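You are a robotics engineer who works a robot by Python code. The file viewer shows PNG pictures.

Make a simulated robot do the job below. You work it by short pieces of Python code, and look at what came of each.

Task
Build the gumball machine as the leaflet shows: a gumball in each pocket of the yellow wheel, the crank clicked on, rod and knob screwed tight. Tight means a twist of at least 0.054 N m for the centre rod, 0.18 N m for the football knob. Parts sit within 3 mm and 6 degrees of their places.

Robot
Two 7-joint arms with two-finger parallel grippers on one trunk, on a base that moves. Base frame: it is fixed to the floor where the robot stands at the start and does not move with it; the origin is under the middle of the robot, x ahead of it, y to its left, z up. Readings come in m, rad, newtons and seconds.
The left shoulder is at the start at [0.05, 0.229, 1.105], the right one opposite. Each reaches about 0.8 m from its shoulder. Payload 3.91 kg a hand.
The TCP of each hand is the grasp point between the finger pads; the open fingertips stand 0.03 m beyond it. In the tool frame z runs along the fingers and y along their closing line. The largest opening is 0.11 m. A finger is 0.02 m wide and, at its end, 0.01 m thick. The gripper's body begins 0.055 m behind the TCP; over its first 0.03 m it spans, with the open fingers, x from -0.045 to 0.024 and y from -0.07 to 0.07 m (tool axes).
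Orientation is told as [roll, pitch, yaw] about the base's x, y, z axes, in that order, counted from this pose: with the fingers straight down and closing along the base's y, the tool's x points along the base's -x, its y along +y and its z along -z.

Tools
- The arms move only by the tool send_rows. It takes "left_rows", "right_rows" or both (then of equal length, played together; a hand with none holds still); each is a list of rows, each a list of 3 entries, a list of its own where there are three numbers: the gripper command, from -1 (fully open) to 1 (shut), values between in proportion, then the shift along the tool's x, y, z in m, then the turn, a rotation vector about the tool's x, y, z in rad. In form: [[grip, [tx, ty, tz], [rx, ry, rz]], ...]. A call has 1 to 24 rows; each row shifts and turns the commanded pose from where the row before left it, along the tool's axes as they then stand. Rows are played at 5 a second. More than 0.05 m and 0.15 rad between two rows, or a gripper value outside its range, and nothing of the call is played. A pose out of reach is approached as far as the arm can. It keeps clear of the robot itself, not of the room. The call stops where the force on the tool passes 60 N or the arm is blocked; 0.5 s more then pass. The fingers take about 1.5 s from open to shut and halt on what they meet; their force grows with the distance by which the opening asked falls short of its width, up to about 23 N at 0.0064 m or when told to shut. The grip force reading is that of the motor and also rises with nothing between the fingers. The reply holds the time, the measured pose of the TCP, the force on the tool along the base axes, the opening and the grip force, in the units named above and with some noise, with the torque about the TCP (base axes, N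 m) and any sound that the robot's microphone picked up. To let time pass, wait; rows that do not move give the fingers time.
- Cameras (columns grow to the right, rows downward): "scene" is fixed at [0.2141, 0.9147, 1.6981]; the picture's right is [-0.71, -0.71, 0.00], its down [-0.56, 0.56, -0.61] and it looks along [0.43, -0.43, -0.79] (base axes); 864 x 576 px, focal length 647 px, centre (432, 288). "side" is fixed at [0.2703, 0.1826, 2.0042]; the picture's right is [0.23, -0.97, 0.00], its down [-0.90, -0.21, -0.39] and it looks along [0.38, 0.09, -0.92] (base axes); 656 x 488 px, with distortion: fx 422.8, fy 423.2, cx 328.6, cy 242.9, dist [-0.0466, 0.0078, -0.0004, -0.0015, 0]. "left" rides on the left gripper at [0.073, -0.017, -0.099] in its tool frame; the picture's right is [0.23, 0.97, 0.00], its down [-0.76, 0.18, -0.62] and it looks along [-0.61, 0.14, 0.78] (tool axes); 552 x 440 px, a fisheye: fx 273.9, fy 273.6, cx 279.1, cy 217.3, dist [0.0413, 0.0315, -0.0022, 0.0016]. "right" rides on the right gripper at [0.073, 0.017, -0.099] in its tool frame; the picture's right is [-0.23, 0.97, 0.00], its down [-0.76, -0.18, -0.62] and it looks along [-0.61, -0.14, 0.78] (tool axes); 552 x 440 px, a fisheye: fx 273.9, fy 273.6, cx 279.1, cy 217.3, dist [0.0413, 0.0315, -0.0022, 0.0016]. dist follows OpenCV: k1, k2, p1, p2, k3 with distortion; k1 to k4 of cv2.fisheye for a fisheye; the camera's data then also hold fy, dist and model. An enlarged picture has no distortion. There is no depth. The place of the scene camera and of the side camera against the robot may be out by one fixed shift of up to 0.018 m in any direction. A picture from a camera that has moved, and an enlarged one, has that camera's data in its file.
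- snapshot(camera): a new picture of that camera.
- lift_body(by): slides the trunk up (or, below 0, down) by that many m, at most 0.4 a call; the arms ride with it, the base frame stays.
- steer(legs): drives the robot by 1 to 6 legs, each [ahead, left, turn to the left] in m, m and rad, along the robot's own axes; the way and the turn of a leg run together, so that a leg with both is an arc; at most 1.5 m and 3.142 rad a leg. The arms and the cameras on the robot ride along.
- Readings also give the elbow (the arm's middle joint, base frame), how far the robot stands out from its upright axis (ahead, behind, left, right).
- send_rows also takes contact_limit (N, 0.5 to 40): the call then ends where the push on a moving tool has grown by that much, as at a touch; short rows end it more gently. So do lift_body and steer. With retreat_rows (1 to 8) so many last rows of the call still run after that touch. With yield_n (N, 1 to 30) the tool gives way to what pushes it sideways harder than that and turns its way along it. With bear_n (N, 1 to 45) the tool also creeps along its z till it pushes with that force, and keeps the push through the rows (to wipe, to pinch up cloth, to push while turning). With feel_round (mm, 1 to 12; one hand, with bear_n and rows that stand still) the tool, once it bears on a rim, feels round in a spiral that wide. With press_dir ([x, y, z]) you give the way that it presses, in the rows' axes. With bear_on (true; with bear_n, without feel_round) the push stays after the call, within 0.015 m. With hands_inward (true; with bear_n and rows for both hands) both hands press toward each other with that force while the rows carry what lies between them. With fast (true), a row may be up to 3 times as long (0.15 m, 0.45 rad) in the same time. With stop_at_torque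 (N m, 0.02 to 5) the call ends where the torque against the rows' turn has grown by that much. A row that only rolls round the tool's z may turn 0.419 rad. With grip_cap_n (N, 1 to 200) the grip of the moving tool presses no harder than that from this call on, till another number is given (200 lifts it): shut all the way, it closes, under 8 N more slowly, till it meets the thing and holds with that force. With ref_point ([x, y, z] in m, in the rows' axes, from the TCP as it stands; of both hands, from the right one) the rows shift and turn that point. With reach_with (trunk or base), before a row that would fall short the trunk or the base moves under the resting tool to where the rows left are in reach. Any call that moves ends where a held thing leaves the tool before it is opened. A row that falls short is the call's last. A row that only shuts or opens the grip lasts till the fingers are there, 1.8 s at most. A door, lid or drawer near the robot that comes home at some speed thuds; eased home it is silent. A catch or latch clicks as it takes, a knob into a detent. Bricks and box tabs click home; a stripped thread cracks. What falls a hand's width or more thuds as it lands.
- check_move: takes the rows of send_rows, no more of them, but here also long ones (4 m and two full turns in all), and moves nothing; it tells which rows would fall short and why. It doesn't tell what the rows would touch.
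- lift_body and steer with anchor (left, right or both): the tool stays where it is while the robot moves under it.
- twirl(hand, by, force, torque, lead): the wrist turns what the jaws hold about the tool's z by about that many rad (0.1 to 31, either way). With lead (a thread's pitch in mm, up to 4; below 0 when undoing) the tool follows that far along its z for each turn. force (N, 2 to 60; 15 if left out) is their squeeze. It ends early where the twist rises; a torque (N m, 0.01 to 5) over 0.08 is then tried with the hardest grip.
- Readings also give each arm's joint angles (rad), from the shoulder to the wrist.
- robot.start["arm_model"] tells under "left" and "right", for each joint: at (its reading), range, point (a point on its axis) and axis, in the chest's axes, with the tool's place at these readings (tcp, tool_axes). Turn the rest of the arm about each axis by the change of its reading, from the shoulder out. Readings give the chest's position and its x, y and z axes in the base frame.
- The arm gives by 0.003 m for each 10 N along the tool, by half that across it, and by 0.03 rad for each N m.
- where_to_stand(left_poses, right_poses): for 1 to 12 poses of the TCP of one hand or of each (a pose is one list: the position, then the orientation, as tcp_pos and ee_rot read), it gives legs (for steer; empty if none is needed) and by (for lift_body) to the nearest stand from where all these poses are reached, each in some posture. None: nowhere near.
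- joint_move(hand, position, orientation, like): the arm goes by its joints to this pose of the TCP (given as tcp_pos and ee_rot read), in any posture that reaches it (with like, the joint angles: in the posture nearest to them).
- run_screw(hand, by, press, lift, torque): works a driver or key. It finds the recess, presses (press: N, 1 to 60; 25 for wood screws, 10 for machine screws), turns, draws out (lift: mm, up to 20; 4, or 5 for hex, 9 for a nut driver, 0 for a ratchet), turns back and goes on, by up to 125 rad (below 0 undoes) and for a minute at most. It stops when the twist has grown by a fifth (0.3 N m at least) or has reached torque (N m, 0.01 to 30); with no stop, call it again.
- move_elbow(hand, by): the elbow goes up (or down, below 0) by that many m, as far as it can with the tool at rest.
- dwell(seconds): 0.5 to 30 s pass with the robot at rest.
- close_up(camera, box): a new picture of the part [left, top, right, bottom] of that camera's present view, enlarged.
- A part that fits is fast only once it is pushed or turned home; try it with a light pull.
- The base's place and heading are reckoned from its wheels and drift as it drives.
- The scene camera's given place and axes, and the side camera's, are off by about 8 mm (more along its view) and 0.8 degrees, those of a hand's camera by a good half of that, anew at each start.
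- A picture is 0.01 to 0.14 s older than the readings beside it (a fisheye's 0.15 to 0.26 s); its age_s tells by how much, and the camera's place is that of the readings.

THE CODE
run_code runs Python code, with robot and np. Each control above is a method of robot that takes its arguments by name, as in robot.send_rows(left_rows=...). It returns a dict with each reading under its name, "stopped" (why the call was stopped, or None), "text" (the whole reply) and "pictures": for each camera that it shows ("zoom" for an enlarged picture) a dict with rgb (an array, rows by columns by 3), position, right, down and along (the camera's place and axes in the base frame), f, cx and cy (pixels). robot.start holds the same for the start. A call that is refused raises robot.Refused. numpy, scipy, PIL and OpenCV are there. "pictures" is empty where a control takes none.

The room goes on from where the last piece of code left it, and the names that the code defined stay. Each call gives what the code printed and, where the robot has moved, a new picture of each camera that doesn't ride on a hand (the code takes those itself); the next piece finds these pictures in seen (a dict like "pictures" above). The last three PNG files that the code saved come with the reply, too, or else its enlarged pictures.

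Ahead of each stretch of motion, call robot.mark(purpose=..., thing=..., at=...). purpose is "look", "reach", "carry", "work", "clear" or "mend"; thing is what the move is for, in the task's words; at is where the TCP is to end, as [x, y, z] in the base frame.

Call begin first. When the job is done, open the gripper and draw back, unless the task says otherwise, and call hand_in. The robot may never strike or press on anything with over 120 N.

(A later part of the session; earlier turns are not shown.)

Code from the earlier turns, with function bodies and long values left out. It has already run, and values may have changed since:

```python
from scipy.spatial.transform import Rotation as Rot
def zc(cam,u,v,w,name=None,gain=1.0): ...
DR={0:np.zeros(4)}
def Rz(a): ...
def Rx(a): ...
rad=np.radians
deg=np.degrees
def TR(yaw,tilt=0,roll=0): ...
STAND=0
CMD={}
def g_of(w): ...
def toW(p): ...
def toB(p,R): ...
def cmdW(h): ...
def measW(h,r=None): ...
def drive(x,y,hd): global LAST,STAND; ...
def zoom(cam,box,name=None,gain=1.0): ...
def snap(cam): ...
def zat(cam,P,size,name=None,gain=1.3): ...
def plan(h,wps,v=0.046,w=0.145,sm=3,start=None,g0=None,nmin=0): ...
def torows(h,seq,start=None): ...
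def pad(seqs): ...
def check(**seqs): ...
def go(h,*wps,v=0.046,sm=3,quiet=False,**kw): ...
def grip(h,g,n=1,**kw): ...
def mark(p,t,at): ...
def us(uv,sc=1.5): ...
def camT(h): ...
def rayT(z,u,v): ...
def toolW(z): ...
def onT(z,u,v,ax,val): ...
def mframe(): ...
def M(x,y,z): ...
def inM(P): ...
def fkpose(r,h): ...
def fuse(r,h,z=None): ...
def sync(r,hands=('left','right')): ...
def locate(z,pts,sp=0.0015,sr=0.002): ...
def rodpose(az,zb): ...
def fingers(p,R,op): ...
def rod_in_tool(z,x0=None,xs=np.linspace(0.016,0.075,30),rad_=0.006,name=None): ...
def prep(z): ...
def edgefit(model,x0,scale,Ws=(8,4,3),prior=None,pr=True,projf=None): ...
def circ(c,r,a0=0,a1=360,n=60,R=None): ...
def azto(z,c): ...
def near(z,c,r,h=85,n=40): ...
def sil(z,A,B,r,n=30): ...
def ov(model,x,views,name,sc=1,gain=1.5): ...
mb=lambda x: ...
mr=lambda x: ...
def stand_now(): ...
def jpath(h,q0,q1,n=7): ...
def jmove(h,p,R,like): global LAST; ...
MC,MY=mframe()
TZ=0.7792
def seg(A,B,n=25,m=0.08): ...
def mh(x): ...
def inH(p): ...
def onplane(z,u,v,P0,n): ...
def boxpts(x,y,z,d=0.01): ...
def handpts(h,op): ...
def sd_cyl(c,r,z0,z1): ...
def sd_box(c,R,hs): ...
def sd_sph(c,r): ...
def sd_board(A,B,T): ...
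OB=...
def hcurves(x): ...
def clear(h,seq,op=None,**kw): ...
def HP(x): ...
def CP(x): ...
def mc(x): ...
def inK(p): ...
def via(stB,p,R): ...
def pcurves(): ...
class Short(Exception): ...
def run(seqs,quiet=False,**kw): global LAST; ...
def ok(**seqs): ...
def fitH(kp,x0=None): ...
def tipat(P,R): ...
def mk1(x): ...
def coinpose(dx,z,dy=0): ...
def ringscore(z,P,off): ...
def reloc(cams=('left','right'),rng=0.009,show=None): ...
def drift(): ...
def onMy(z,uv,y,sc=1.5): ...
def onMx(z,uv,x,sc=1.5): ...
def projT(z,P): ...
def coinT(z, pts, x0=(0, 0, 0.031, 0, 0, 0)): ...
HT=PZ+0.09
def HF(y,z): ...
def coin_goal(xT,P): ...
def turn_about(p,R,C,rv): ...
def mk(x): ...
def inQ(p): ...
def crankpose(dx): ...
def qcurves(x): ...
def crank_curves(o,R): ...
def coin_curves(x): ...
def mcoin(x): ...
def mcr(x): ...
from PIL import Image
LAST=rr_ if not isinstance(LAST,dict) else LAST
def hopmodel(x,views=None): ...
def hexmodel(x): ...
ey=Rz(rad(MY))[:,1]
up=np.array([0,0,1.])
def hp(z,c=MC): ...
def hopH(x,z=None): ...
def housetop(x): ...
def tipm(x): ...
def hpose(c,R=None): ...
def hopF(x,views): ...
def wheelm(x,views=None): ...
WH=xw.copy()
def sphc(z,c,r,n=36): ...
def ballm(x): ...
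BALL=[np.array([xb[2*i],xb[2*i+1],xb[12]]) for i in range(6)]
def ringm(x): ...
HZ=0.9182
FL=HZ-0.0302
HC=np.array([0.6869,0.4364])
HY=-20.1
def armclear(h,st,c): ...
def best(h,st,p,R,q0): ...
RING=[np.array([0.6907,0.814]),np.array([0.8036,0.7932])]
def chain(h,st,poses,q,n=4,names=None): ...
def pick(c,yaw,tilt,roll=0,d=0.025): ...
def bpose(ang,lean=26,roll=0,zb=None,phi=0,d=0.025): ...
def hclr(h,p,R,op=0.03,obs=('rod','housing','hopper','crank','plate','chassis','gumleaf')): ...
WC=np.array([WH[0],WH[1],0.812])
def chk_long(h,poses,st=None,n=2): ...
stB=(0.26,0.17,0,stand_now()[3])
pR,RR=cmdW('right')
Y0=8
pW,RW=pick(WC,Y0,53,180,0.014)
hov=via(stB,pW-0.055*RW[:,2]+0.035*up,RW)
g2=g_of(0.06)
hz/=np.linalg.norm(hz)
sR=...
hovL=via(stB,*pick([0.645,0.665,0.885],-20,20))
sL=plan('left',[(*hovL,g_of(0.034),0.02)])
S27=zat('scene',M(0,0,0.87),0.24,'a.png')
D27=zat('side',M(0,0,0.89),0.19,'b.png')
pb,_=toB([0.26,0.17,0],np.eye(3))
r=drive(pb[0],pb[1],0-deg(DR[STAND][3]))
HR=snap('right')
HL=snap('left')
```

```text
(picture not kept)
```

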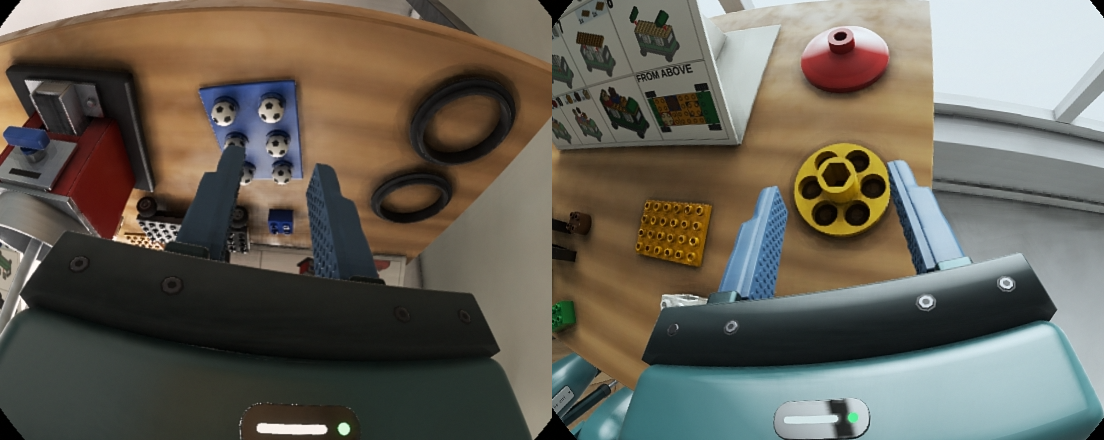

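```python
H30=zc('right',290,188,130,None); H31=zc('right',293,60,130,None); H32=zc('left',252,135,150,None); H33=zc('left',440,150,200,None)
def wheelH(x,z):
    w=WH.copy(); w[0],w[1]=x[0],x[1]; w[2]=w[3]=x[2]; w[4]+=x[3]; w[5]+=x[3]
    return wheelm(w,[z])
xw=edgefit(lambda x:wheelH(x,H30),[WH[0],WH[1],27.55,0],[.001,.001,1,.001],Ws=(10,6,3,2))
print(xw-[WH[0],WH[1],27.55,0])
ov(lambda x:wheelH(x,H30),xw,[H30],'a.png')
def ballH(x,z,idx): return [(z,sphc(z,BALL[i]+x,0.01)) for i in idx]
xb=edgefit(lambda x:ballH(x,H32,[1,3,4,5]),[0,0,0],[.001]*3,Ws=(10,6,3,2))
ov(lambda x:ballH(x,H32,[1,3,4,5]),xb,[H32],'b.png')
Image.fromarray(np.hstack([H31['rgb'],np.clip(H33['rgb']*2.2,0,255).astype(np.uint8)])).save('c.png')
```

```text
fit [ 0.6798 -0.4086 27.4536 -0.0006] med 0.24 n 308
[-0.0002  0.0012 -0.0964 -0.0007]
fit [ 0.0008 -0.0003 -0.0003] med 0.23 n 142
at 265 s; pictures: a.png, b.png, c.png
```

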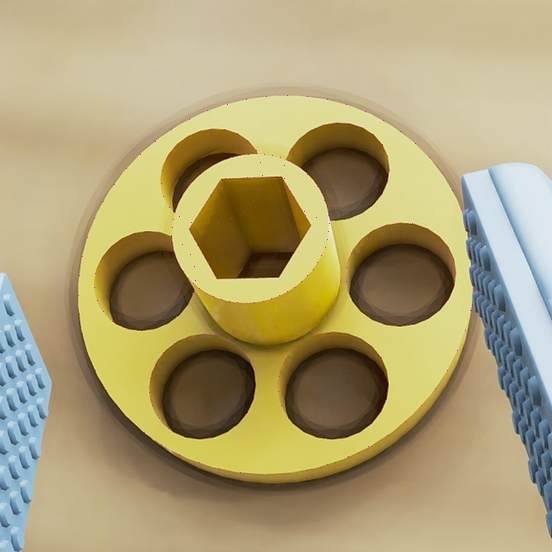

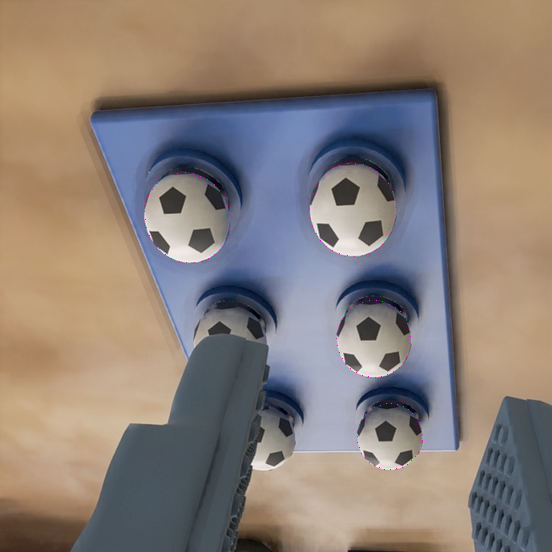

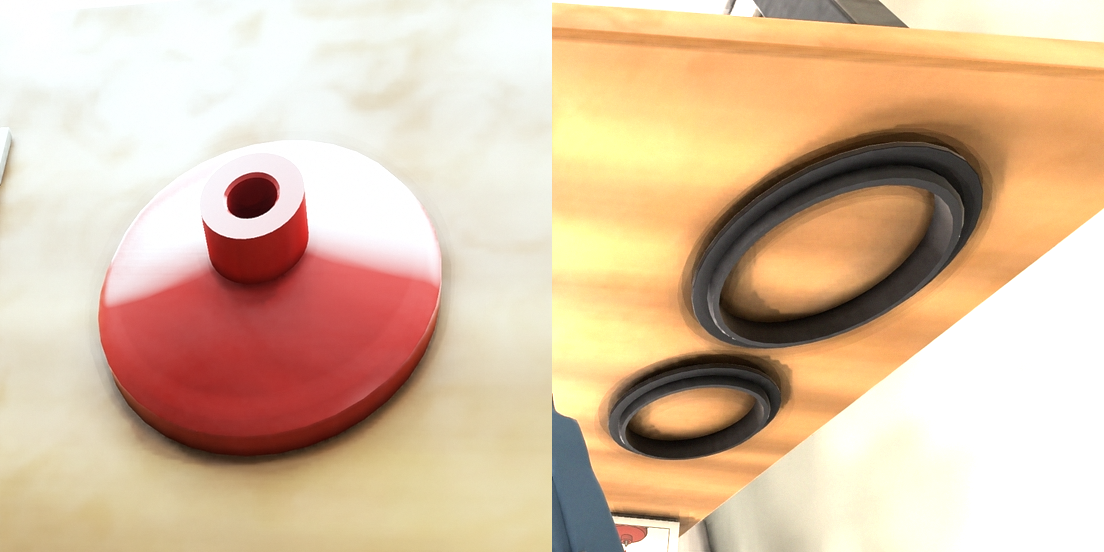

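```python
WC=np.array([0.6798,-0.4088,0.812]); pW,RW=pick(WC,8,53,180,0.014)
mark('reach','yellow wheel',pW)
s=plan('right',[(pW-0.022*RW[:,2]+0.004*up,RW,g_of(0.05),0.022),(pW,RW,g_of(0.045),0.009)])
ok(right=s)
r=run({'right':s})
r=grip('right',1)
r=run({'right':[(CMD['right'][0],CMD['right'][1],1)]*1})
sync(r)
H34=zc('right',288,205,240,None)
xw=edgefit(lambda x:wheelH(x,H34),[0.6798,-0.4086,27.5,0],[.001,.001,1,.001],Ws=(10,6,3,2))
ov(lambda x:wheelH(x,H34),xw,[H34],'a.png')
z=zat('scene',WC,0.15,'b.png')
```

```text
8 rows: every row is in reach
t 267.2 stopped: None
  right W [ 0.6679 -0.4106  0.8205] F [0.4, 0.3, -0.3] T [0.01, -0.01, -0.01] open 0.0447 gf 0.0  dcmd mm [-0.8 -0.2  0.1] rot [ 0.002  0.004 -0.   ]
     q [1.625, 1.506, -2.571, 1.391, 0.899, 0.38, -2.492] elb [0.3383, -0.3724, 1.1703]
  TEXT: right joints allow a turn about the tool's z of: [5.411, -0.524]
t 267.8 stopped: None
  right W [ 0.6683 -0.4101  0.8196] F [-0.9, -0.2, -0.3] T [0.01, 0.05, 0.01] open 0.0296 gf 23.2  dcmd mm [-0.4  0.3 -0.8] rot [0.004 0.005 0.002]
     q [1.623, 1.504, -2.569, 1.393, 0.901, 0.38, -2.494] elb [0.3364, -0.3758, 1.17]
  TEXT: right joints allow a turn about the tool's z of: [5.411, -0.524]
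t 268.1 stopped: None
  right W [ 0.6681 -0.4103  0.8196] F [0.3, -0.1, -0.5] T [0.05, 0.0, 0.0] open 0.0296 gf 22.9  dcmd mm [-0.6  0.1 -0.8] rot [ 0.002  0.004 -0.   ]
     q [1.623, 1.504, -2.569, 1.393, 0.901, 0.38, -2.492] elb [0.3341, -0.3747, 1.1706]
  TEXT: right joints allow a turn about the tool's z of: [5.411, -0.524]
fit [ 0.6783 -0.4074 27.5358  0.0007] med 0.25 n 289
at 268 s; pictures: scene, side, a.png, b.png
```

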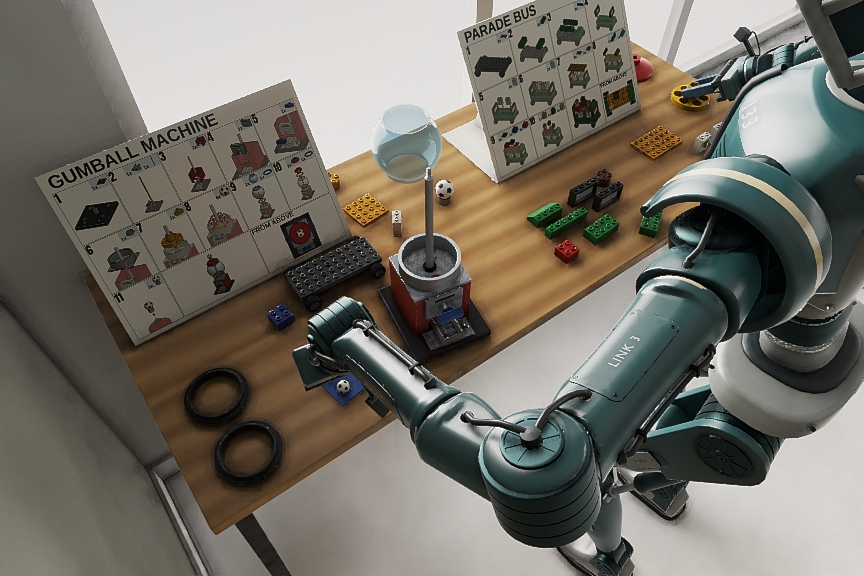

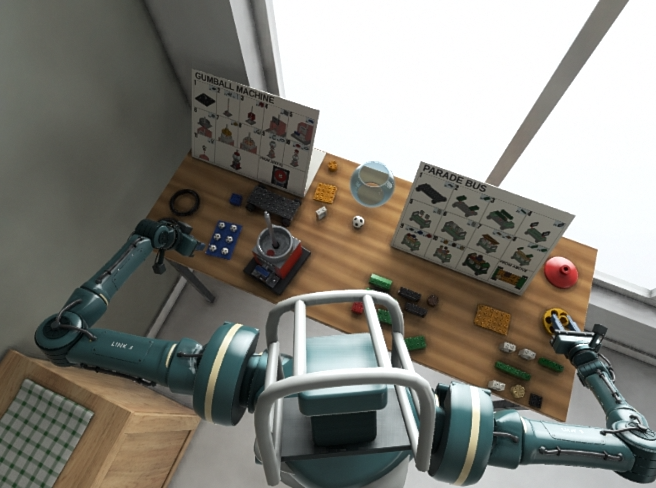

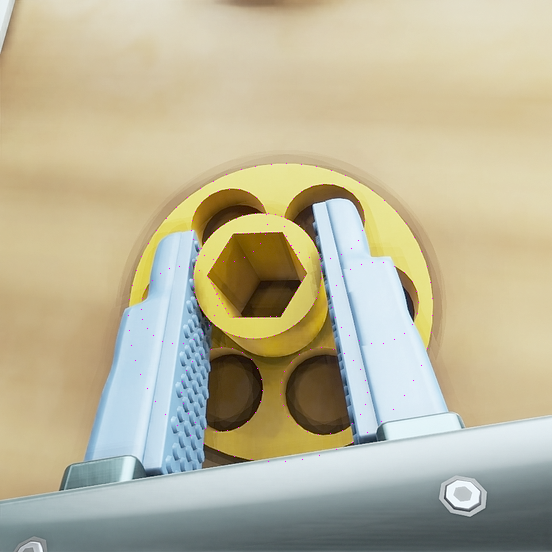

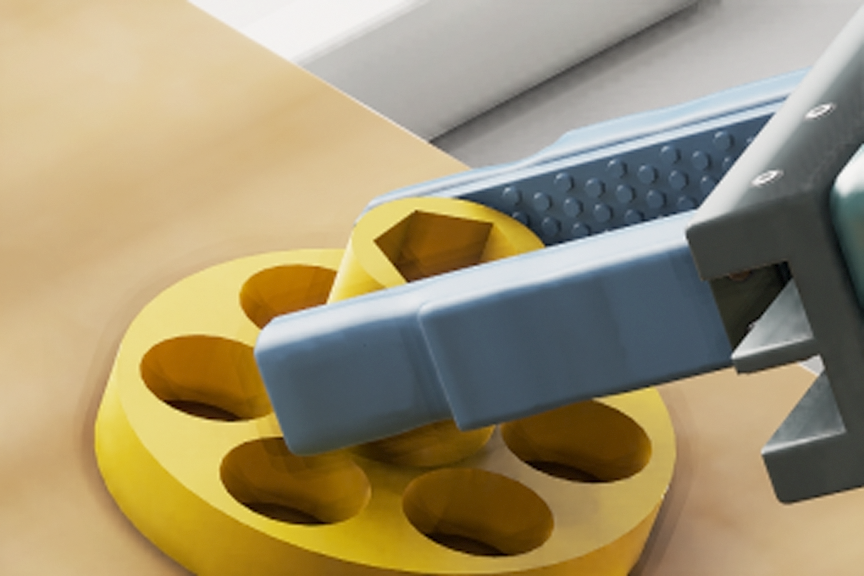

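```python
p0,R0=cmdW('right')
c0=np.array([0.679,-0.4085,TZ+0.0003]); hT=R0.T@(c0-p0)
dyaw=(-20.07+120)-27.55
print(dyaw,hT)
def wp(c,f): 
    R=Rz(rad(dyaw*f))@R0; return (np.array(c)-R@hT,R)
RT=np.array([0.6863,0.4369])
W=[(*wp(c0+[0,0,0.02],0),1,0.012),(*wp([0.69,-0.36,0.92],0.10),1,0.036),(*wp([0.745,-0.12,1.04],0.40),1,0.044),(*wp([0.735,0.2,1.11],0.78),1,0.044),(*wp([0.70,0.38,1.122],0.98),1,0.034),(*wp([*RT,1.118],1),1,0.018),(*wp([*RT,1.106],1),1,0.007)]
s=plan('right',W,w=0.1); s=s+[s[-1]]
wpts=np.vstack([circ([0,0,0],0.043,n=24),circ([0,0,0],0.012,n=8),circ([0,0,0.012],0.043,n=24)])
ext=(wpts+c0-p0)@R0
clear('right',s,op=0.03,extra=ext,skip=('table',))
chk_long('right',[w[:2] for w in W]+[wp([*RT,FL],1)],n=3)
ok(right=s)
mark('carry','yellow wheel',wp([*RT,FL],1)[0])
r=run({'right':s})
sync(r)
H35=zc('right',288,205,200,'a.png')
S35=zat('scene',[MC[0],MC[1],1.11],0.15,'b.png'); D35=zat('side',[MC[0],MC[1],1.11],0.15,'c.png')
```

```text
72.38000000000001 [-0.0252  0.0006  0.0333]
right 33 rows; near: {('held', 'rod'): (0.009, 32), ('finger', 'rod'): (0.023, 31)} | ik err 0.422 q [-1.15  2.57  1.4   1.74 -1.57  0.48  0.43]
every row is in reach
33 rows: every row is in reach
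t 275.5 stopped: None
  right W [0.6826 0.4247 1.1426] F [-0.1, -0.5, -0.5] T [0.0, 0.01, 0.05] open 0.029 gf 22.7  dcmd mm [-1.4 -1.  -3.6] rot [-0.004 -0.002  0.001]
     q [1.358, -0.164, -1.098, 1.419, -1.934, 1.108, 0.056] elb [0.6016, -0.0012, 1.1313]
  TEXT: right joints allow a turn about the tool's z of: [2.793, -3.142]
at 276 s; pictures: scene, side, a.png, b.png, c.png
```

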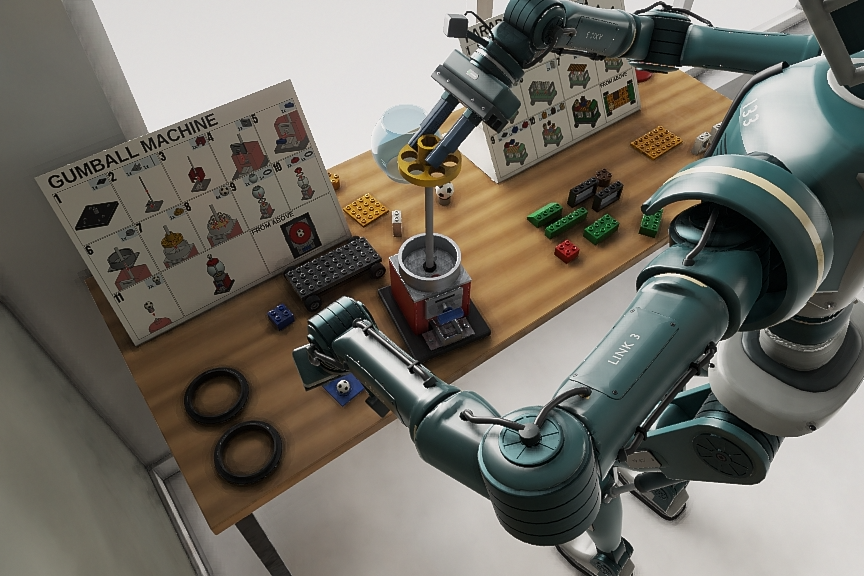

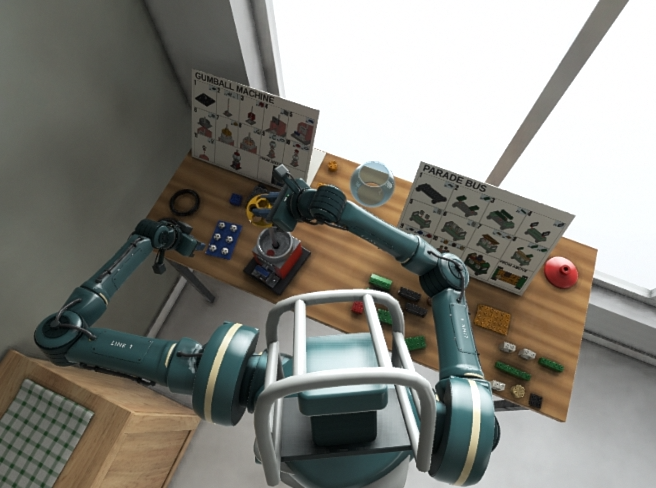

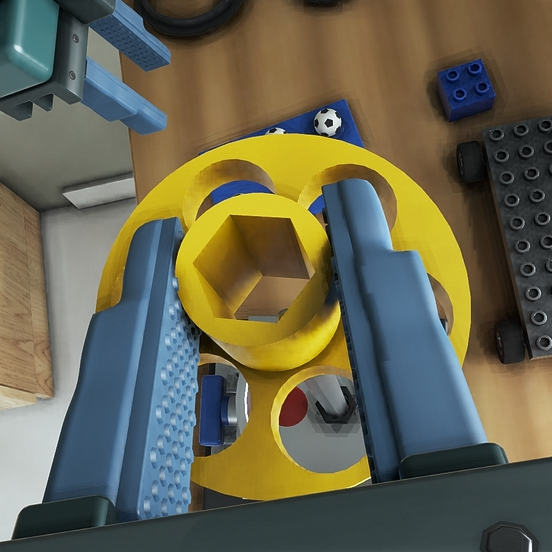

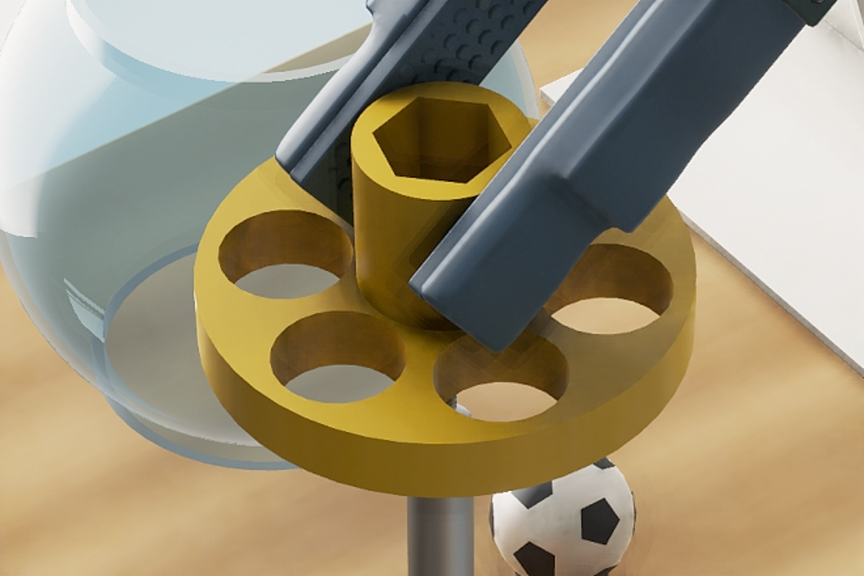

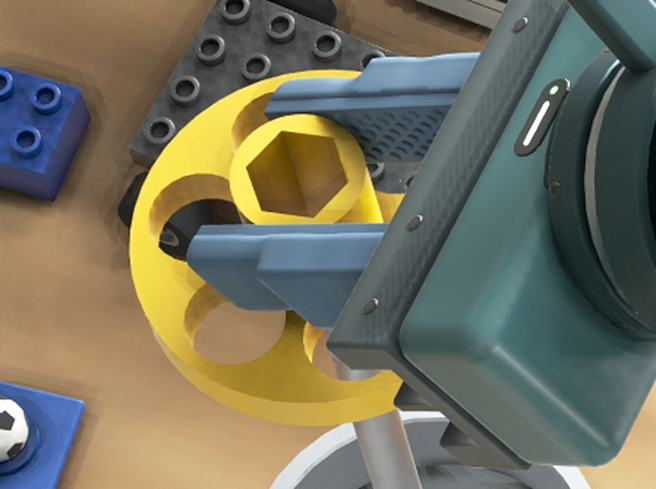

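```python
def wheelF(x,views):
    cx,cy,cz,yaw,rx,ry=x   # centre of the underside
    Q=Rot.from_rotvec([rad(rx),rad(ry),0]).as_matrix()@Rz(rad(yaw)); C=np.array([cx,cy,cz])
    w=np.array([0,0,0,0,0.012,0.040,0.0427,0.0276,0.0114,0.0151,0.0117])
    return [(z,C+P@Q.T) for z,P in wheelm(w,views)]
p1,R1m=cmdW('right'); cu=p1+R1m@hT; print(cu)
xf=edgefit(lambda x:wheelF(x,[S35,D35]),[*cu,-20.07,0,0],[.001,.001,.001,1,1,1],Ws=(16,10,6,4,3))
ov(lambda x:wheelF(x,[S35,D35]),xf,[S35,D35],'b.png')
xh_=edgefit(lambda x:wheelF(x,[H35]),[*cu,-20.07,0,0],[.001,.001,.001,1,1,1],Ws=(10,6,4,3))
x0_=edgefit(lambda x:wheelF(x,[H34]),[0.6783,-0.4074,0.779,27.5,0,0],[.001,.001,.001,1,1,1],Ws=(6,4,3))
```

```text
[0.6845 0.4362 1.1036]
fit [  0.6847   0.4367   1.1043 -25.6732  -0.8958   0.2134] med 0.49 n 570
fit [  0.6831   0.4371   1.1038 -25.6771  -0.8453   0.2316] med 0.4 n 297
fit [ 0.6784 -0.4074  0.7789 27.6516  0.079  -0.0374] med 0.27 n 291
at 276 s; pictures: b.png
```

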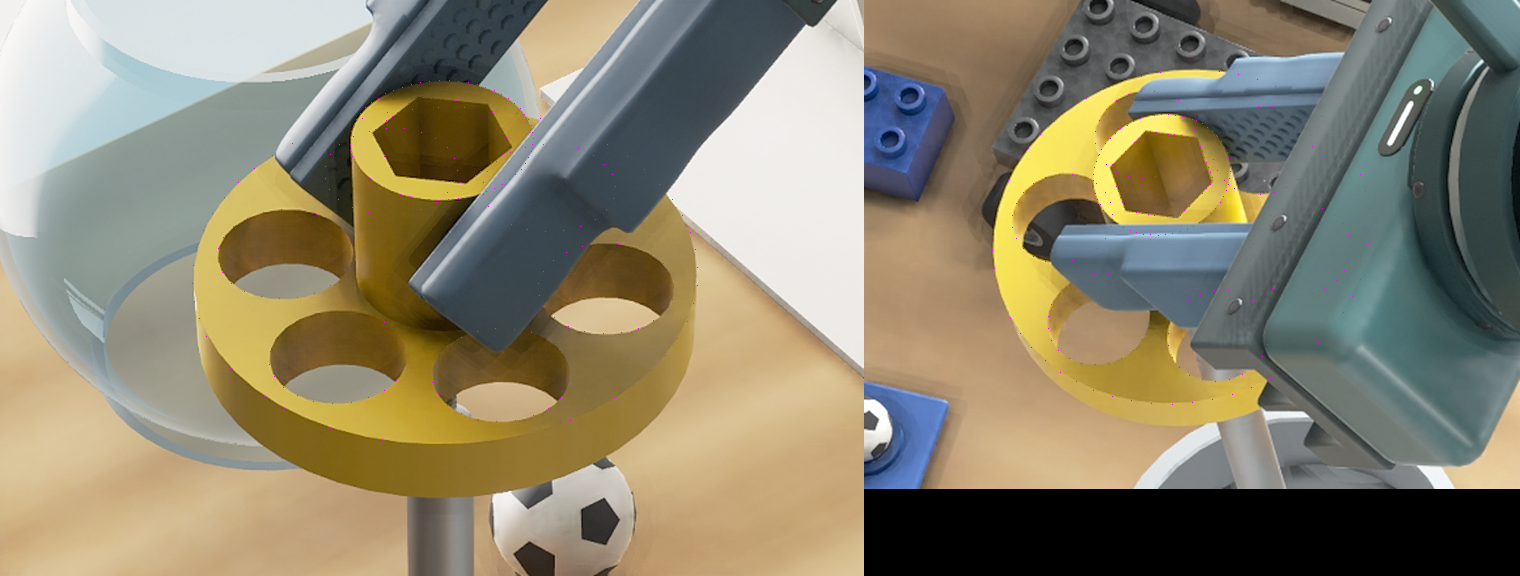

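```python
cf=xf[:3].copy()
pa,Ra=turn_about(p1,R1m,cf,np.array([rad(0.85),rad(-0.2),rad(5.6)]))
pa=pa+np.array([0.0019,-0.0001,0])
pb_,Rb_=turn_about(p1,R1m,cf,np.array([rad(0.4),0,rad(1.5)])); pb_=pb_+np.array([0.0019,-0.0001,0])
dz=0.922-cf[2]
s=plan('right',[(pb_-0.012*up,Rb_,1,0.005),(pa-0.06*up,Ra,1,0.014),(pa+(dz+0.02)*up+[0.0004,-0.0002,0],Ra,1,0.02),(pa+dz*up+[0.0004,-0.0002,0],Ra,1,0.008)]); s=s+[s[-1]]
clear('right',s,op=0.03); ok(right=s)
r=run({'right':s})
p2,R2=cmdW('right'); cmd2=CMD['right']
S36=zat('scene',[MC[0],MC[1],0.925],0.16,None); D36=zat('side',[MC[0],MC[1],0.925],0.16,None)
xf=edgefit(lambda x:wheelF(x,[S36,D36]),[*HC,0.922,-20.07,0,0],[.001,.001,.001,1,1,1],Ws=(16,10,6,4,3))
ov(lambda x:wheelF(x,[S36,D36]),xf,[S36,D36],'b.png')
```

```text
right 17 rows; near: {('finger', 'rod'): (0.008, 4), ('cam', 'rod'): (0.023, 16), ('finger', 'hopper'): (0.017, 15)} | ik err 0.0 q [ 1.24 -0.07 -1.54  1.32 -1.75  0.62 -0.2 ]
17 rows: every row is in reach
t 279.0 stopped: None
  right W [0.6856 0.4255 0.9613] F [0.4, 0.0, -0.3] T [-0.06, 0.02, -0.01] open 0.029 gf 23.1  dcmd mm [ 0.2  1.3 -0.1] rot [ 0.001 -0.002 -0.002]
     q [1.023, -0.108, -1.262, 1.316, -1.965, 0.836, -0.293] elb [0.5723, -0.0133, 1.0362]
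  TEXT: right joints allow a turn about the tool's z of: [2.967, -2.793]
fit [  0.6881   0.4372   0.9211 -20.0444   0.0317  -0.2307] med 0.73 n 576
at 279 s; pictures: scene, side, b.png
```

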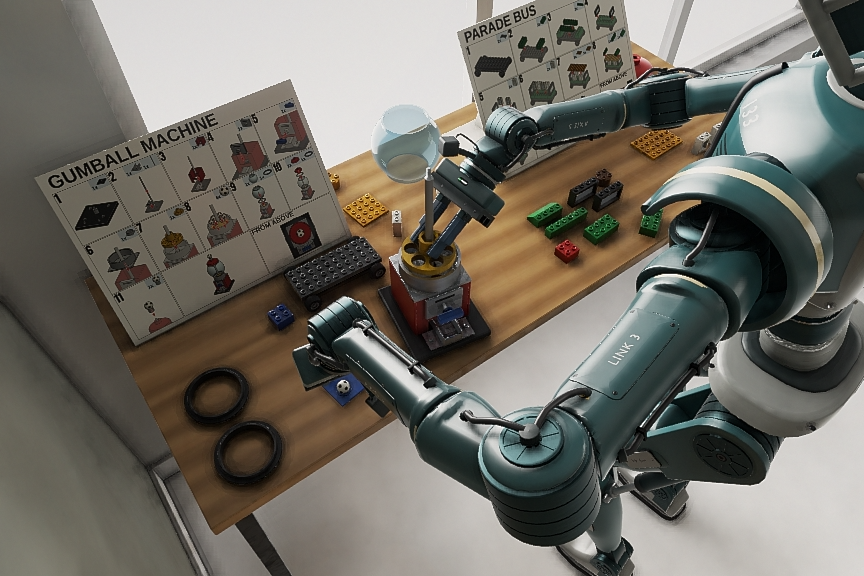

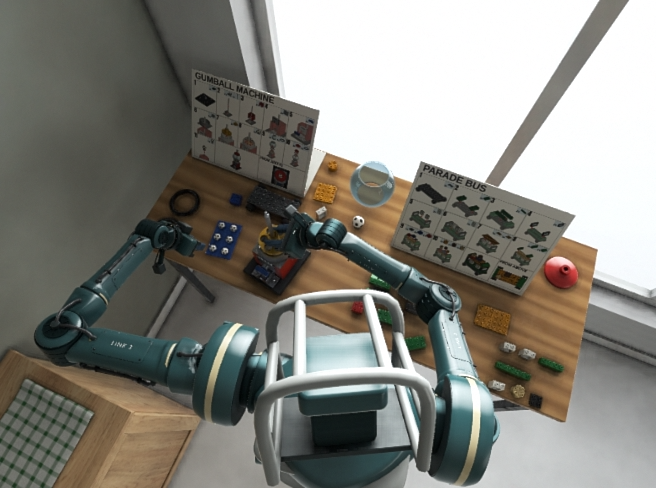

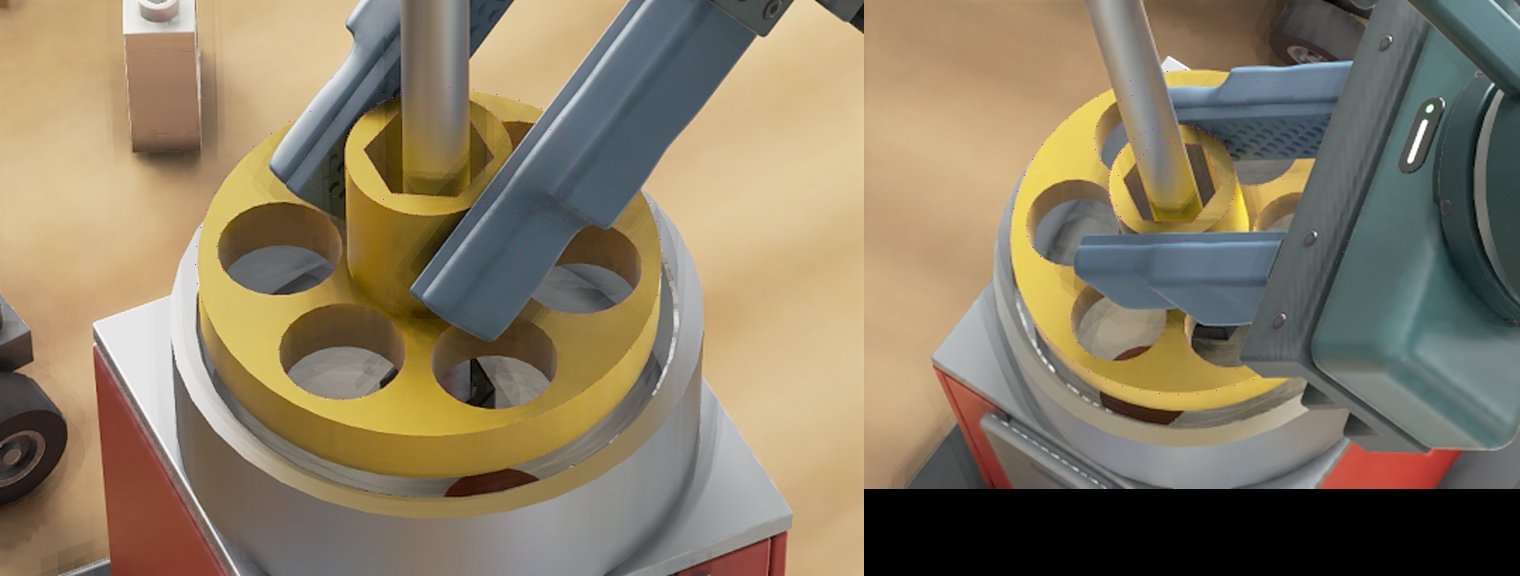

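```python
pa=p2+np.array([-0.0011,-0.0008,0])
s=plan('right',[(pa-0.002*up,R2,1,0.002),(pa-0.020*up,R2,1,0.005),(pa-0.0345*up,R2,1,0.002)],sm=1)
r=run({'right':s},contact_limit=2.5)
S37=zat('scene',[MC[0],MC[1],0.91],0.16,None); D37=zat('side',[MC[0],MC[1],0.91],0.16,None)
zz=0.9211+toW(r['right_tcp_pos'])[2]-0.9613; print(zz)
xf=edgefit(lambda x:wheelF(x,[S37,D37]),[*HC,zz,-20.07,0,0],[.001,.001,.001,1,1,1],Ws=(8,6,4,3))
ov(lambda x:wheelF(x,[S37,D37]),xf,[S37,D37],'b.png')
```

```text
t 281.6 stopped: stopped in row 10 (right hand): the force on the tool changed by as much as was asked; the commanded pose now lies on the row's line, as far along as the tool got
  right W [0.686  0.4266 0.9385] F [-0.3, 0.2, -1.2] T [-0.01, 0.0, 0.02] open 0.029 gf 23.4  dcmd mm [ 1.7  3.2 11.6] rot [ 0.001 -0.002 -0.002]
     q [0.988, -0.112, -1.281, 1.281, -1.965, 0.796, -0.333] elb [0.5648, -0.0158, 1.0225]
  TEXT: right joints allow a turn about the tool's z of: [3.142, -2.793] | stopped in row 10 (right hand): the force on the tool changed by as much as was asked; the commanded pose now lies on the row's line, as far along as the tool got
0.8983226788928609
fit [  0.6874   0.4377   0.8972 -20.0685   0.1163  -0.1978] med 0.48 n 551
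at 282 s; pictures: scene, side, b.png
```

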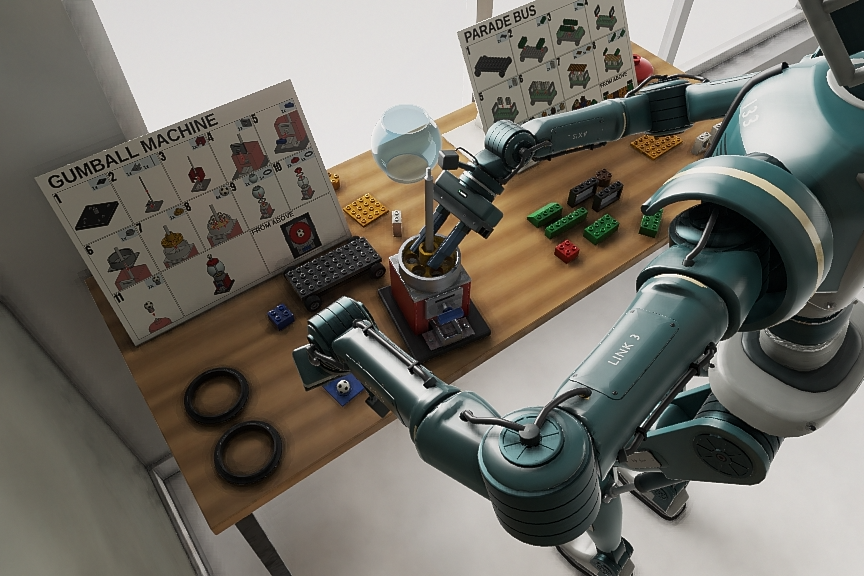

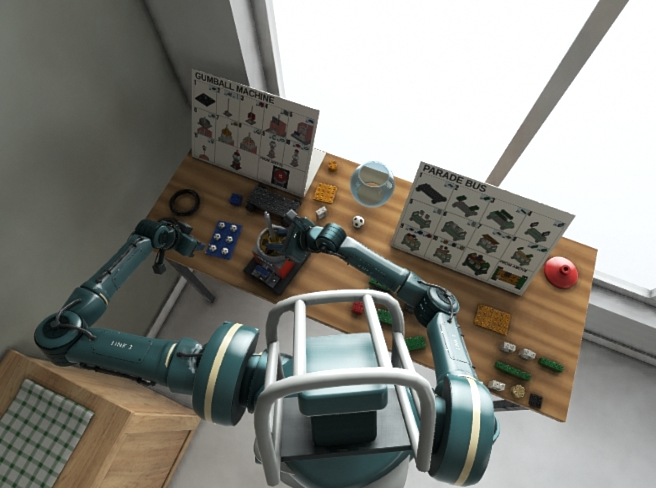

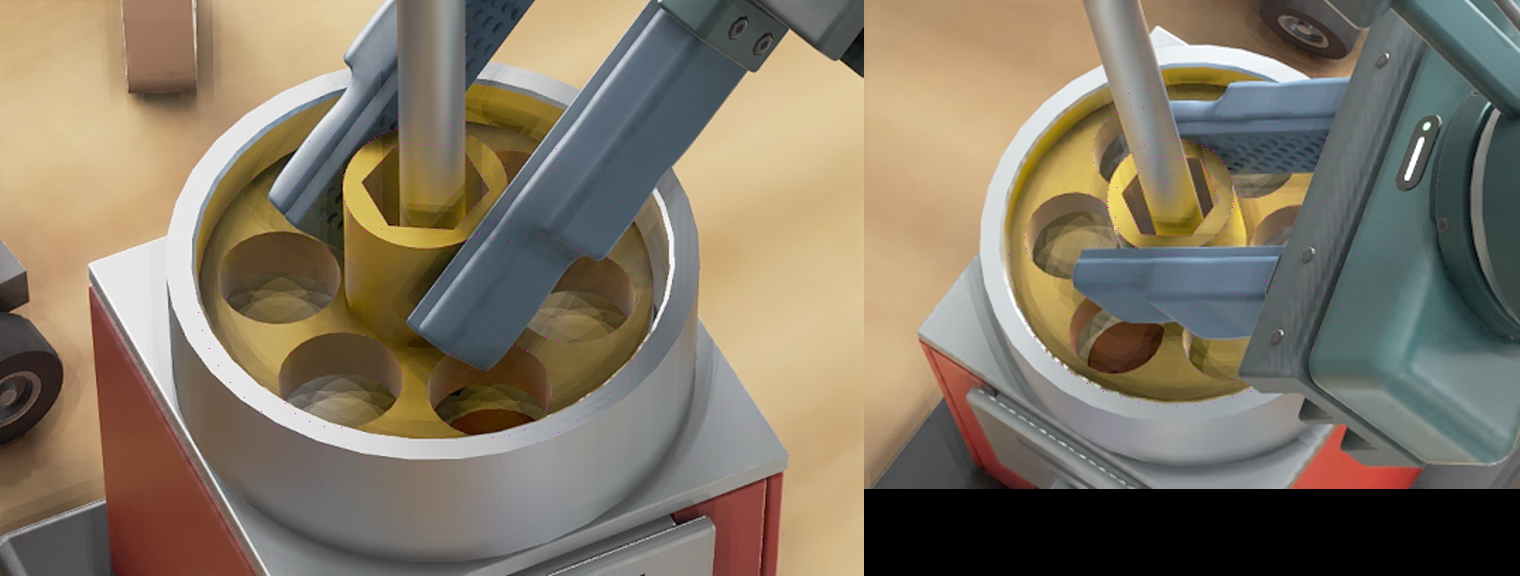

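```python
p3,R3=cmdW('right')
pa=p3+np.array([-0.0005,-0.0014,0])
s=plan('right',[(pa+0.0003*up,R3,1,0.0008),(pa-0.0105*up,R3,1,0.0012)],sm=1)
r=run({'right':s},contact_limit=2.5)
S37=zat('scene',[MC[0],MC[1],0.91],0.16,None); D37=zat('side',[MC[0],MC[1],0.91],0.16,None)
zz=0.8972+toW(r['right_tcp_pos'])[2]-0.9385; print(zz)
xf=edgefit(lambda x:wheelF(x,[S37,D37]),[*HC,zz,-20.07,0,0],[.001,.001,.001,1,1,1],Ws=(8,6,4,3))
ov(lambda x:wheelF(x,[S37,D37]),xf,[S37,D37],'b.png')
```

```text
t 284.5 stopped: stopped in row 11 (right hand): the force on the tool changed by as much as was asked; the commanded pose now lies on the row's line, as far along as the tool got
  right W [0.6846 0.4231 0.9282] F [-0.1, 0.3, -0.2] T [-0.03, 0.05, 0.03] open 0.029 gf 22.9  dcmd mm [-0.4 -1.9  0.3] rot [-0.    -0.001 -0.002]
     q [0.972, -0.105, -1.29, 1.278, -1.965, 0.784, -0.347] elb [0.5631, -0.0154, 1.0203]
  TEXT: right joints allow a turn about the tool's z of: [3.142, -2.793] | stopped in row 11 (right hand): the force on the tool changed by as much as was asked; the commanded pose now lies on the row's line, as far along as the tool got
0.8869226788928609
fit [  0.6866   0.4356   0.8883 -20.1384   0.0781  -0.0825] med 0.47 n 528
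at 285 s; pictures: scene, side, b.png
```

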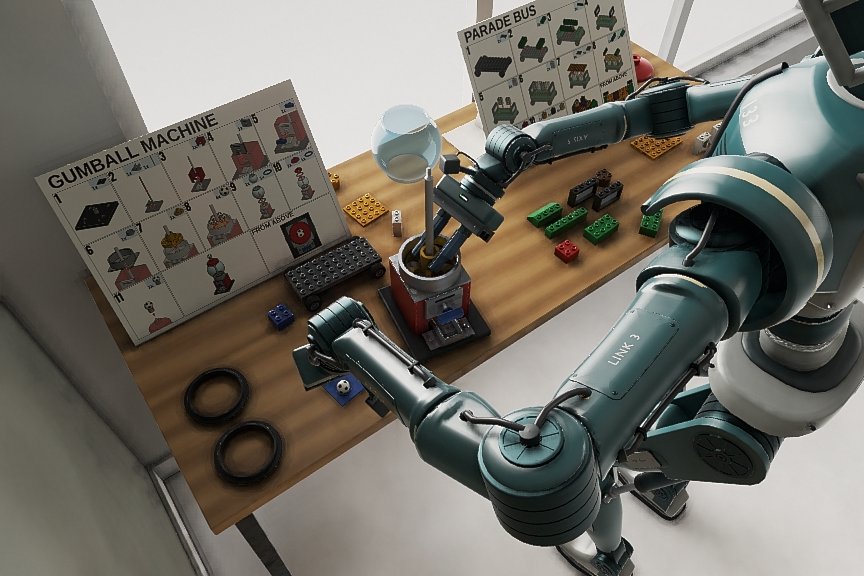

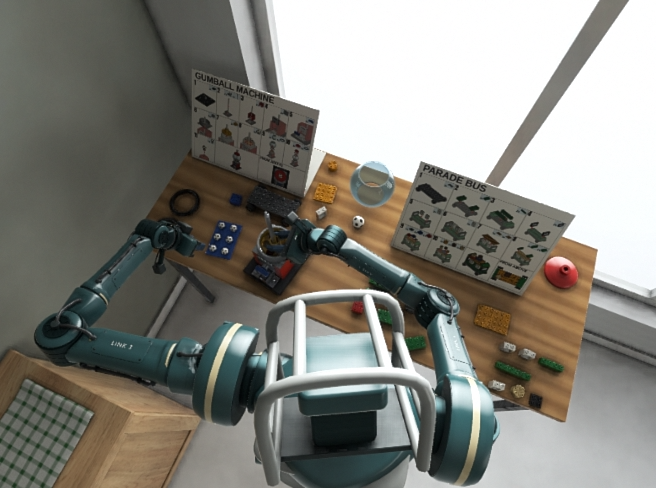

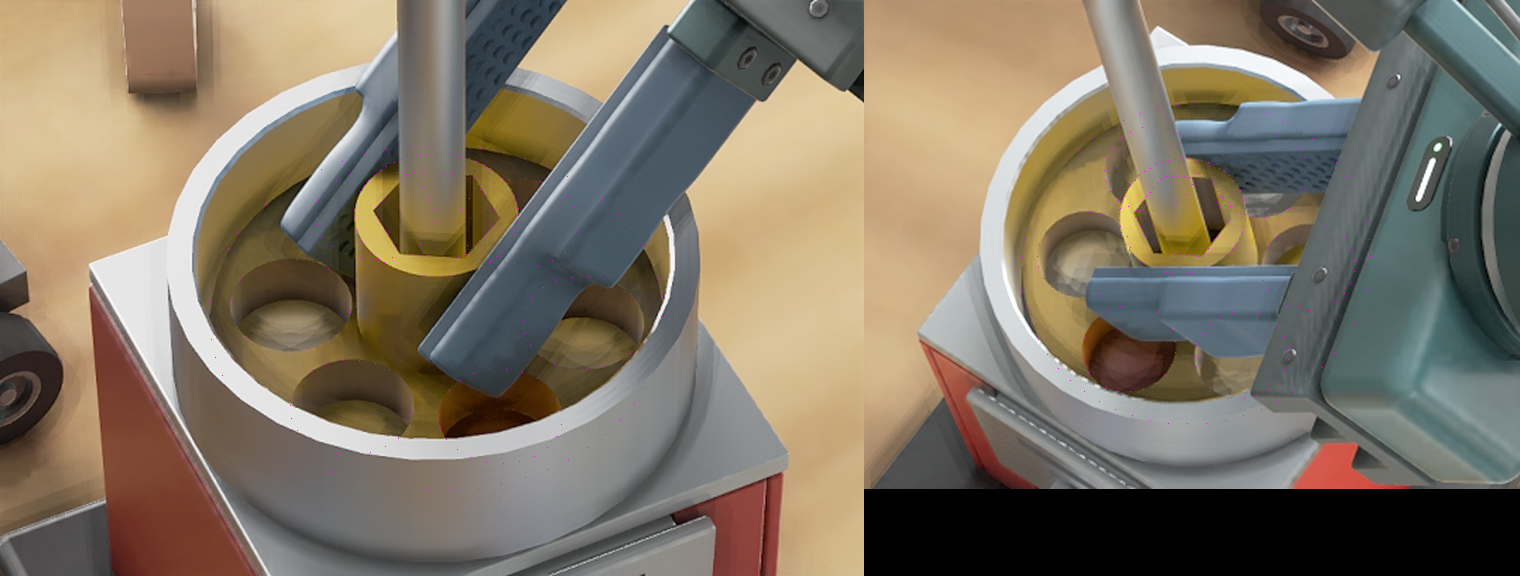

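```python
WCc=np.array([0.6868,0.4361]); WY=-20.1
def fpts(op):
    P=[]
    for sgn in (1,-1):
        a=boxpts((-0.01,0.01),(op/2,op/2+0.01),(0.01,0.031),0.002); b=boxpts((-0.012,0.012),(op/2,op/2+0.017),(-0.02,0.01),0.003)
        P+= [a*[1,sgn,1],b*[1,sgn,1]]
    return np.vstack(P)
def sd_tube(c,ri,ro,z0,z1):
    def f(P):
        rr=np.hypot(P[:,0]-c[0],P[:,1]-c[1]); a=np.maximum(ri-rr,rr-ro); b=np.maximum(z0-P[:,2],P[:,2]-z1)
        return np.hypot(np.maximum(a,0),np.maximum(b,0))+np.minimum(np.maximum(a,b),0)
    return f
OB['hopper']=sd_tube(HC,0.0444,0.0495,HT,HZ); OB['hub']=sd_cyl(WCc,0.0151,FL,FL+0.04); OB['disc']=sd_cyl(WCc,0.043,FL,FL+0.019)
def pock(ang,dr=0): return np.array([WCc[0]+(0.0276+dr)*np.cos(rad(ang)),WCc[1]+(0.0276+dr)*np.sin(rad(ang)),0])
F26=fpts(0.026); F20=fpts(0.0195)
def bclr(ang,lean,phi,zb,ox,d=0.0255):
    R=TR(ang+180+phi,lean,0); p=pock(ang)+[0,0,zb]-R@np.array([ox,0,d])
    P=p+np.vstack([F26,F20])@R.T
    hb=handpts('left',0.026)['body']
    return [round(1000*float(v),1) for v in (OB['hopper'](P).min(),OB['hub'](P).min(),OB['rod'](p+hb@R.T).min())]
for lean in (22,26):
  for phi in (0,10,15):
    for dz in (0.003,0.006,0.009):
        print(lean,phi,dz,[bclr(WY,lean,phi,HZ+dz,ox) for ox in (0,0.001,0.002,0.003)])
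def cupm(x):
    out=[]
    for i in (4,5):
        c=BALL[i]+xb; out+=[(H32,circ([c[0],c[1],x[0]],x[1],110,250,25)),(H32,circ([c[0],c[1],TZ+0.004],x[1],130,230,25))]
    return out
xc=edgefit(cupm,[0.7865,0.011],[.001,.001],Ws=(6,4,2)); ov(cupm,xc,[H32],'a.png',sc=2)
```

```text
22 0 0.003 [[0.7, 3.9, 10.3], [1.5, 3.1, 9.4], [2.3, 2.3, 8.4], [3.1, 1.5, 7.5]]
22 0 0.006 [[1.5, 3.9, 10.3], [2.3, 3.1, 9.4], [3.2, 2.3, 8.4], [4.0, 1.5, 7.5]]
22 0 0.009 [[2.5, 3.9, 10.3], [3.3, 3.1, 9.4], [4.1, 2.3, 8.4], [4.9, 1.5, 7.5]]
22 10 0.003 [[-1.1, 1.5, 9.8], [-0.4, 0.6, 8.9], [0.2, -0.3, 8.0], [0.8, -1.1, 7.1]]
22 10 0.006 [[-0.5, 1.5, 9.8], [0.2, 0.6, 8.9], [0.9, -0.3, 8.0], [1.6, -1.1, 7.1]]
22 10 0.009 [[0.2, 1.5, 9.8], [0.9, 0.6, 8.9], [1.7, -0.3, 8.0], [2.5, -1.0, 7.1]]
22 15 0.003 [[-2.2, 0.4, 9.2], [-1.5, -0.5, 8.3], [-0.8, -1.4, 7.3], [-0.1, -2.3, 6.4]]
22 15 0.006 [[-1.1, 0.4, 9.2], [-0.7, -0.5, 8.3], [-0.3, -1.4, 7.3], [0.4, -2.3, 6.4]]
22 15 0.009 [[0.2, 0.4, 9.2], [0.5, -0.5, 8.3], [0.9, -1.4, 7.3], [1.6, -1.0, 6.4]]
26 0 0.003 [[0.6, 3.8, 16.7], [1.4, 3.0, 15.8], [2.2, 2.3, 14.9], [3.1, 1.6, 14.0]]
26 0 0.006 [[1.6, 3.8, 16.7], [2.4, 3.0, 15.8], [3.3, 2.3, 14.9], [4.1, 1.6, 14.0]]
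26 0 0.009 [[2.7, 3.8, 16.7], [3.6, 3.0, 15.8], [4.4, 2.3, 14.9], [5.3, 1.6, 14.0]]
26 10 0.003 [[-1.2, 1.4, 16.2], [-0.7, 0.6, 15.3], [-0.0, -0.3, 14.4], [0.7, -1.1, 13.5]]
26 10 0.006 [[-0.1, 1.4, 16.2], [0.5, 0.6, 15.3], [1.2, -0.3, 14.4], [1.9, -1.1, 13.5]]
26 10 0.009 [[0.5, 1.4, 16.2], [1.2, 0.6, 15.3], [2.0, -0.3, 14.4], [2.7, -0.0, 13.5]]
26 15 0.003 [[-1.9, 0.4, 15.6], [-1.2, -0.5, 14.7], [-0.5, -1.4, 13.8], [0.1, -2.3, 12.9]]
26 15 0.006 [[-1.2, 0.4, 15.6], [-0.6, -0.5, 14.7], [0.1, -1.4, 13.8], [0.7, -2.3, 12.9]]
26 15 0.009 [[-0.3, 0.4, 15.6], [0.1, -0.5, 14.7], [0.9, -0.5, 13.8], [1.7, -0.5, 12.9]]
fit [0.7833 0.01  ] med 0.74 n 96
at 285 s; pictures: a.png
```

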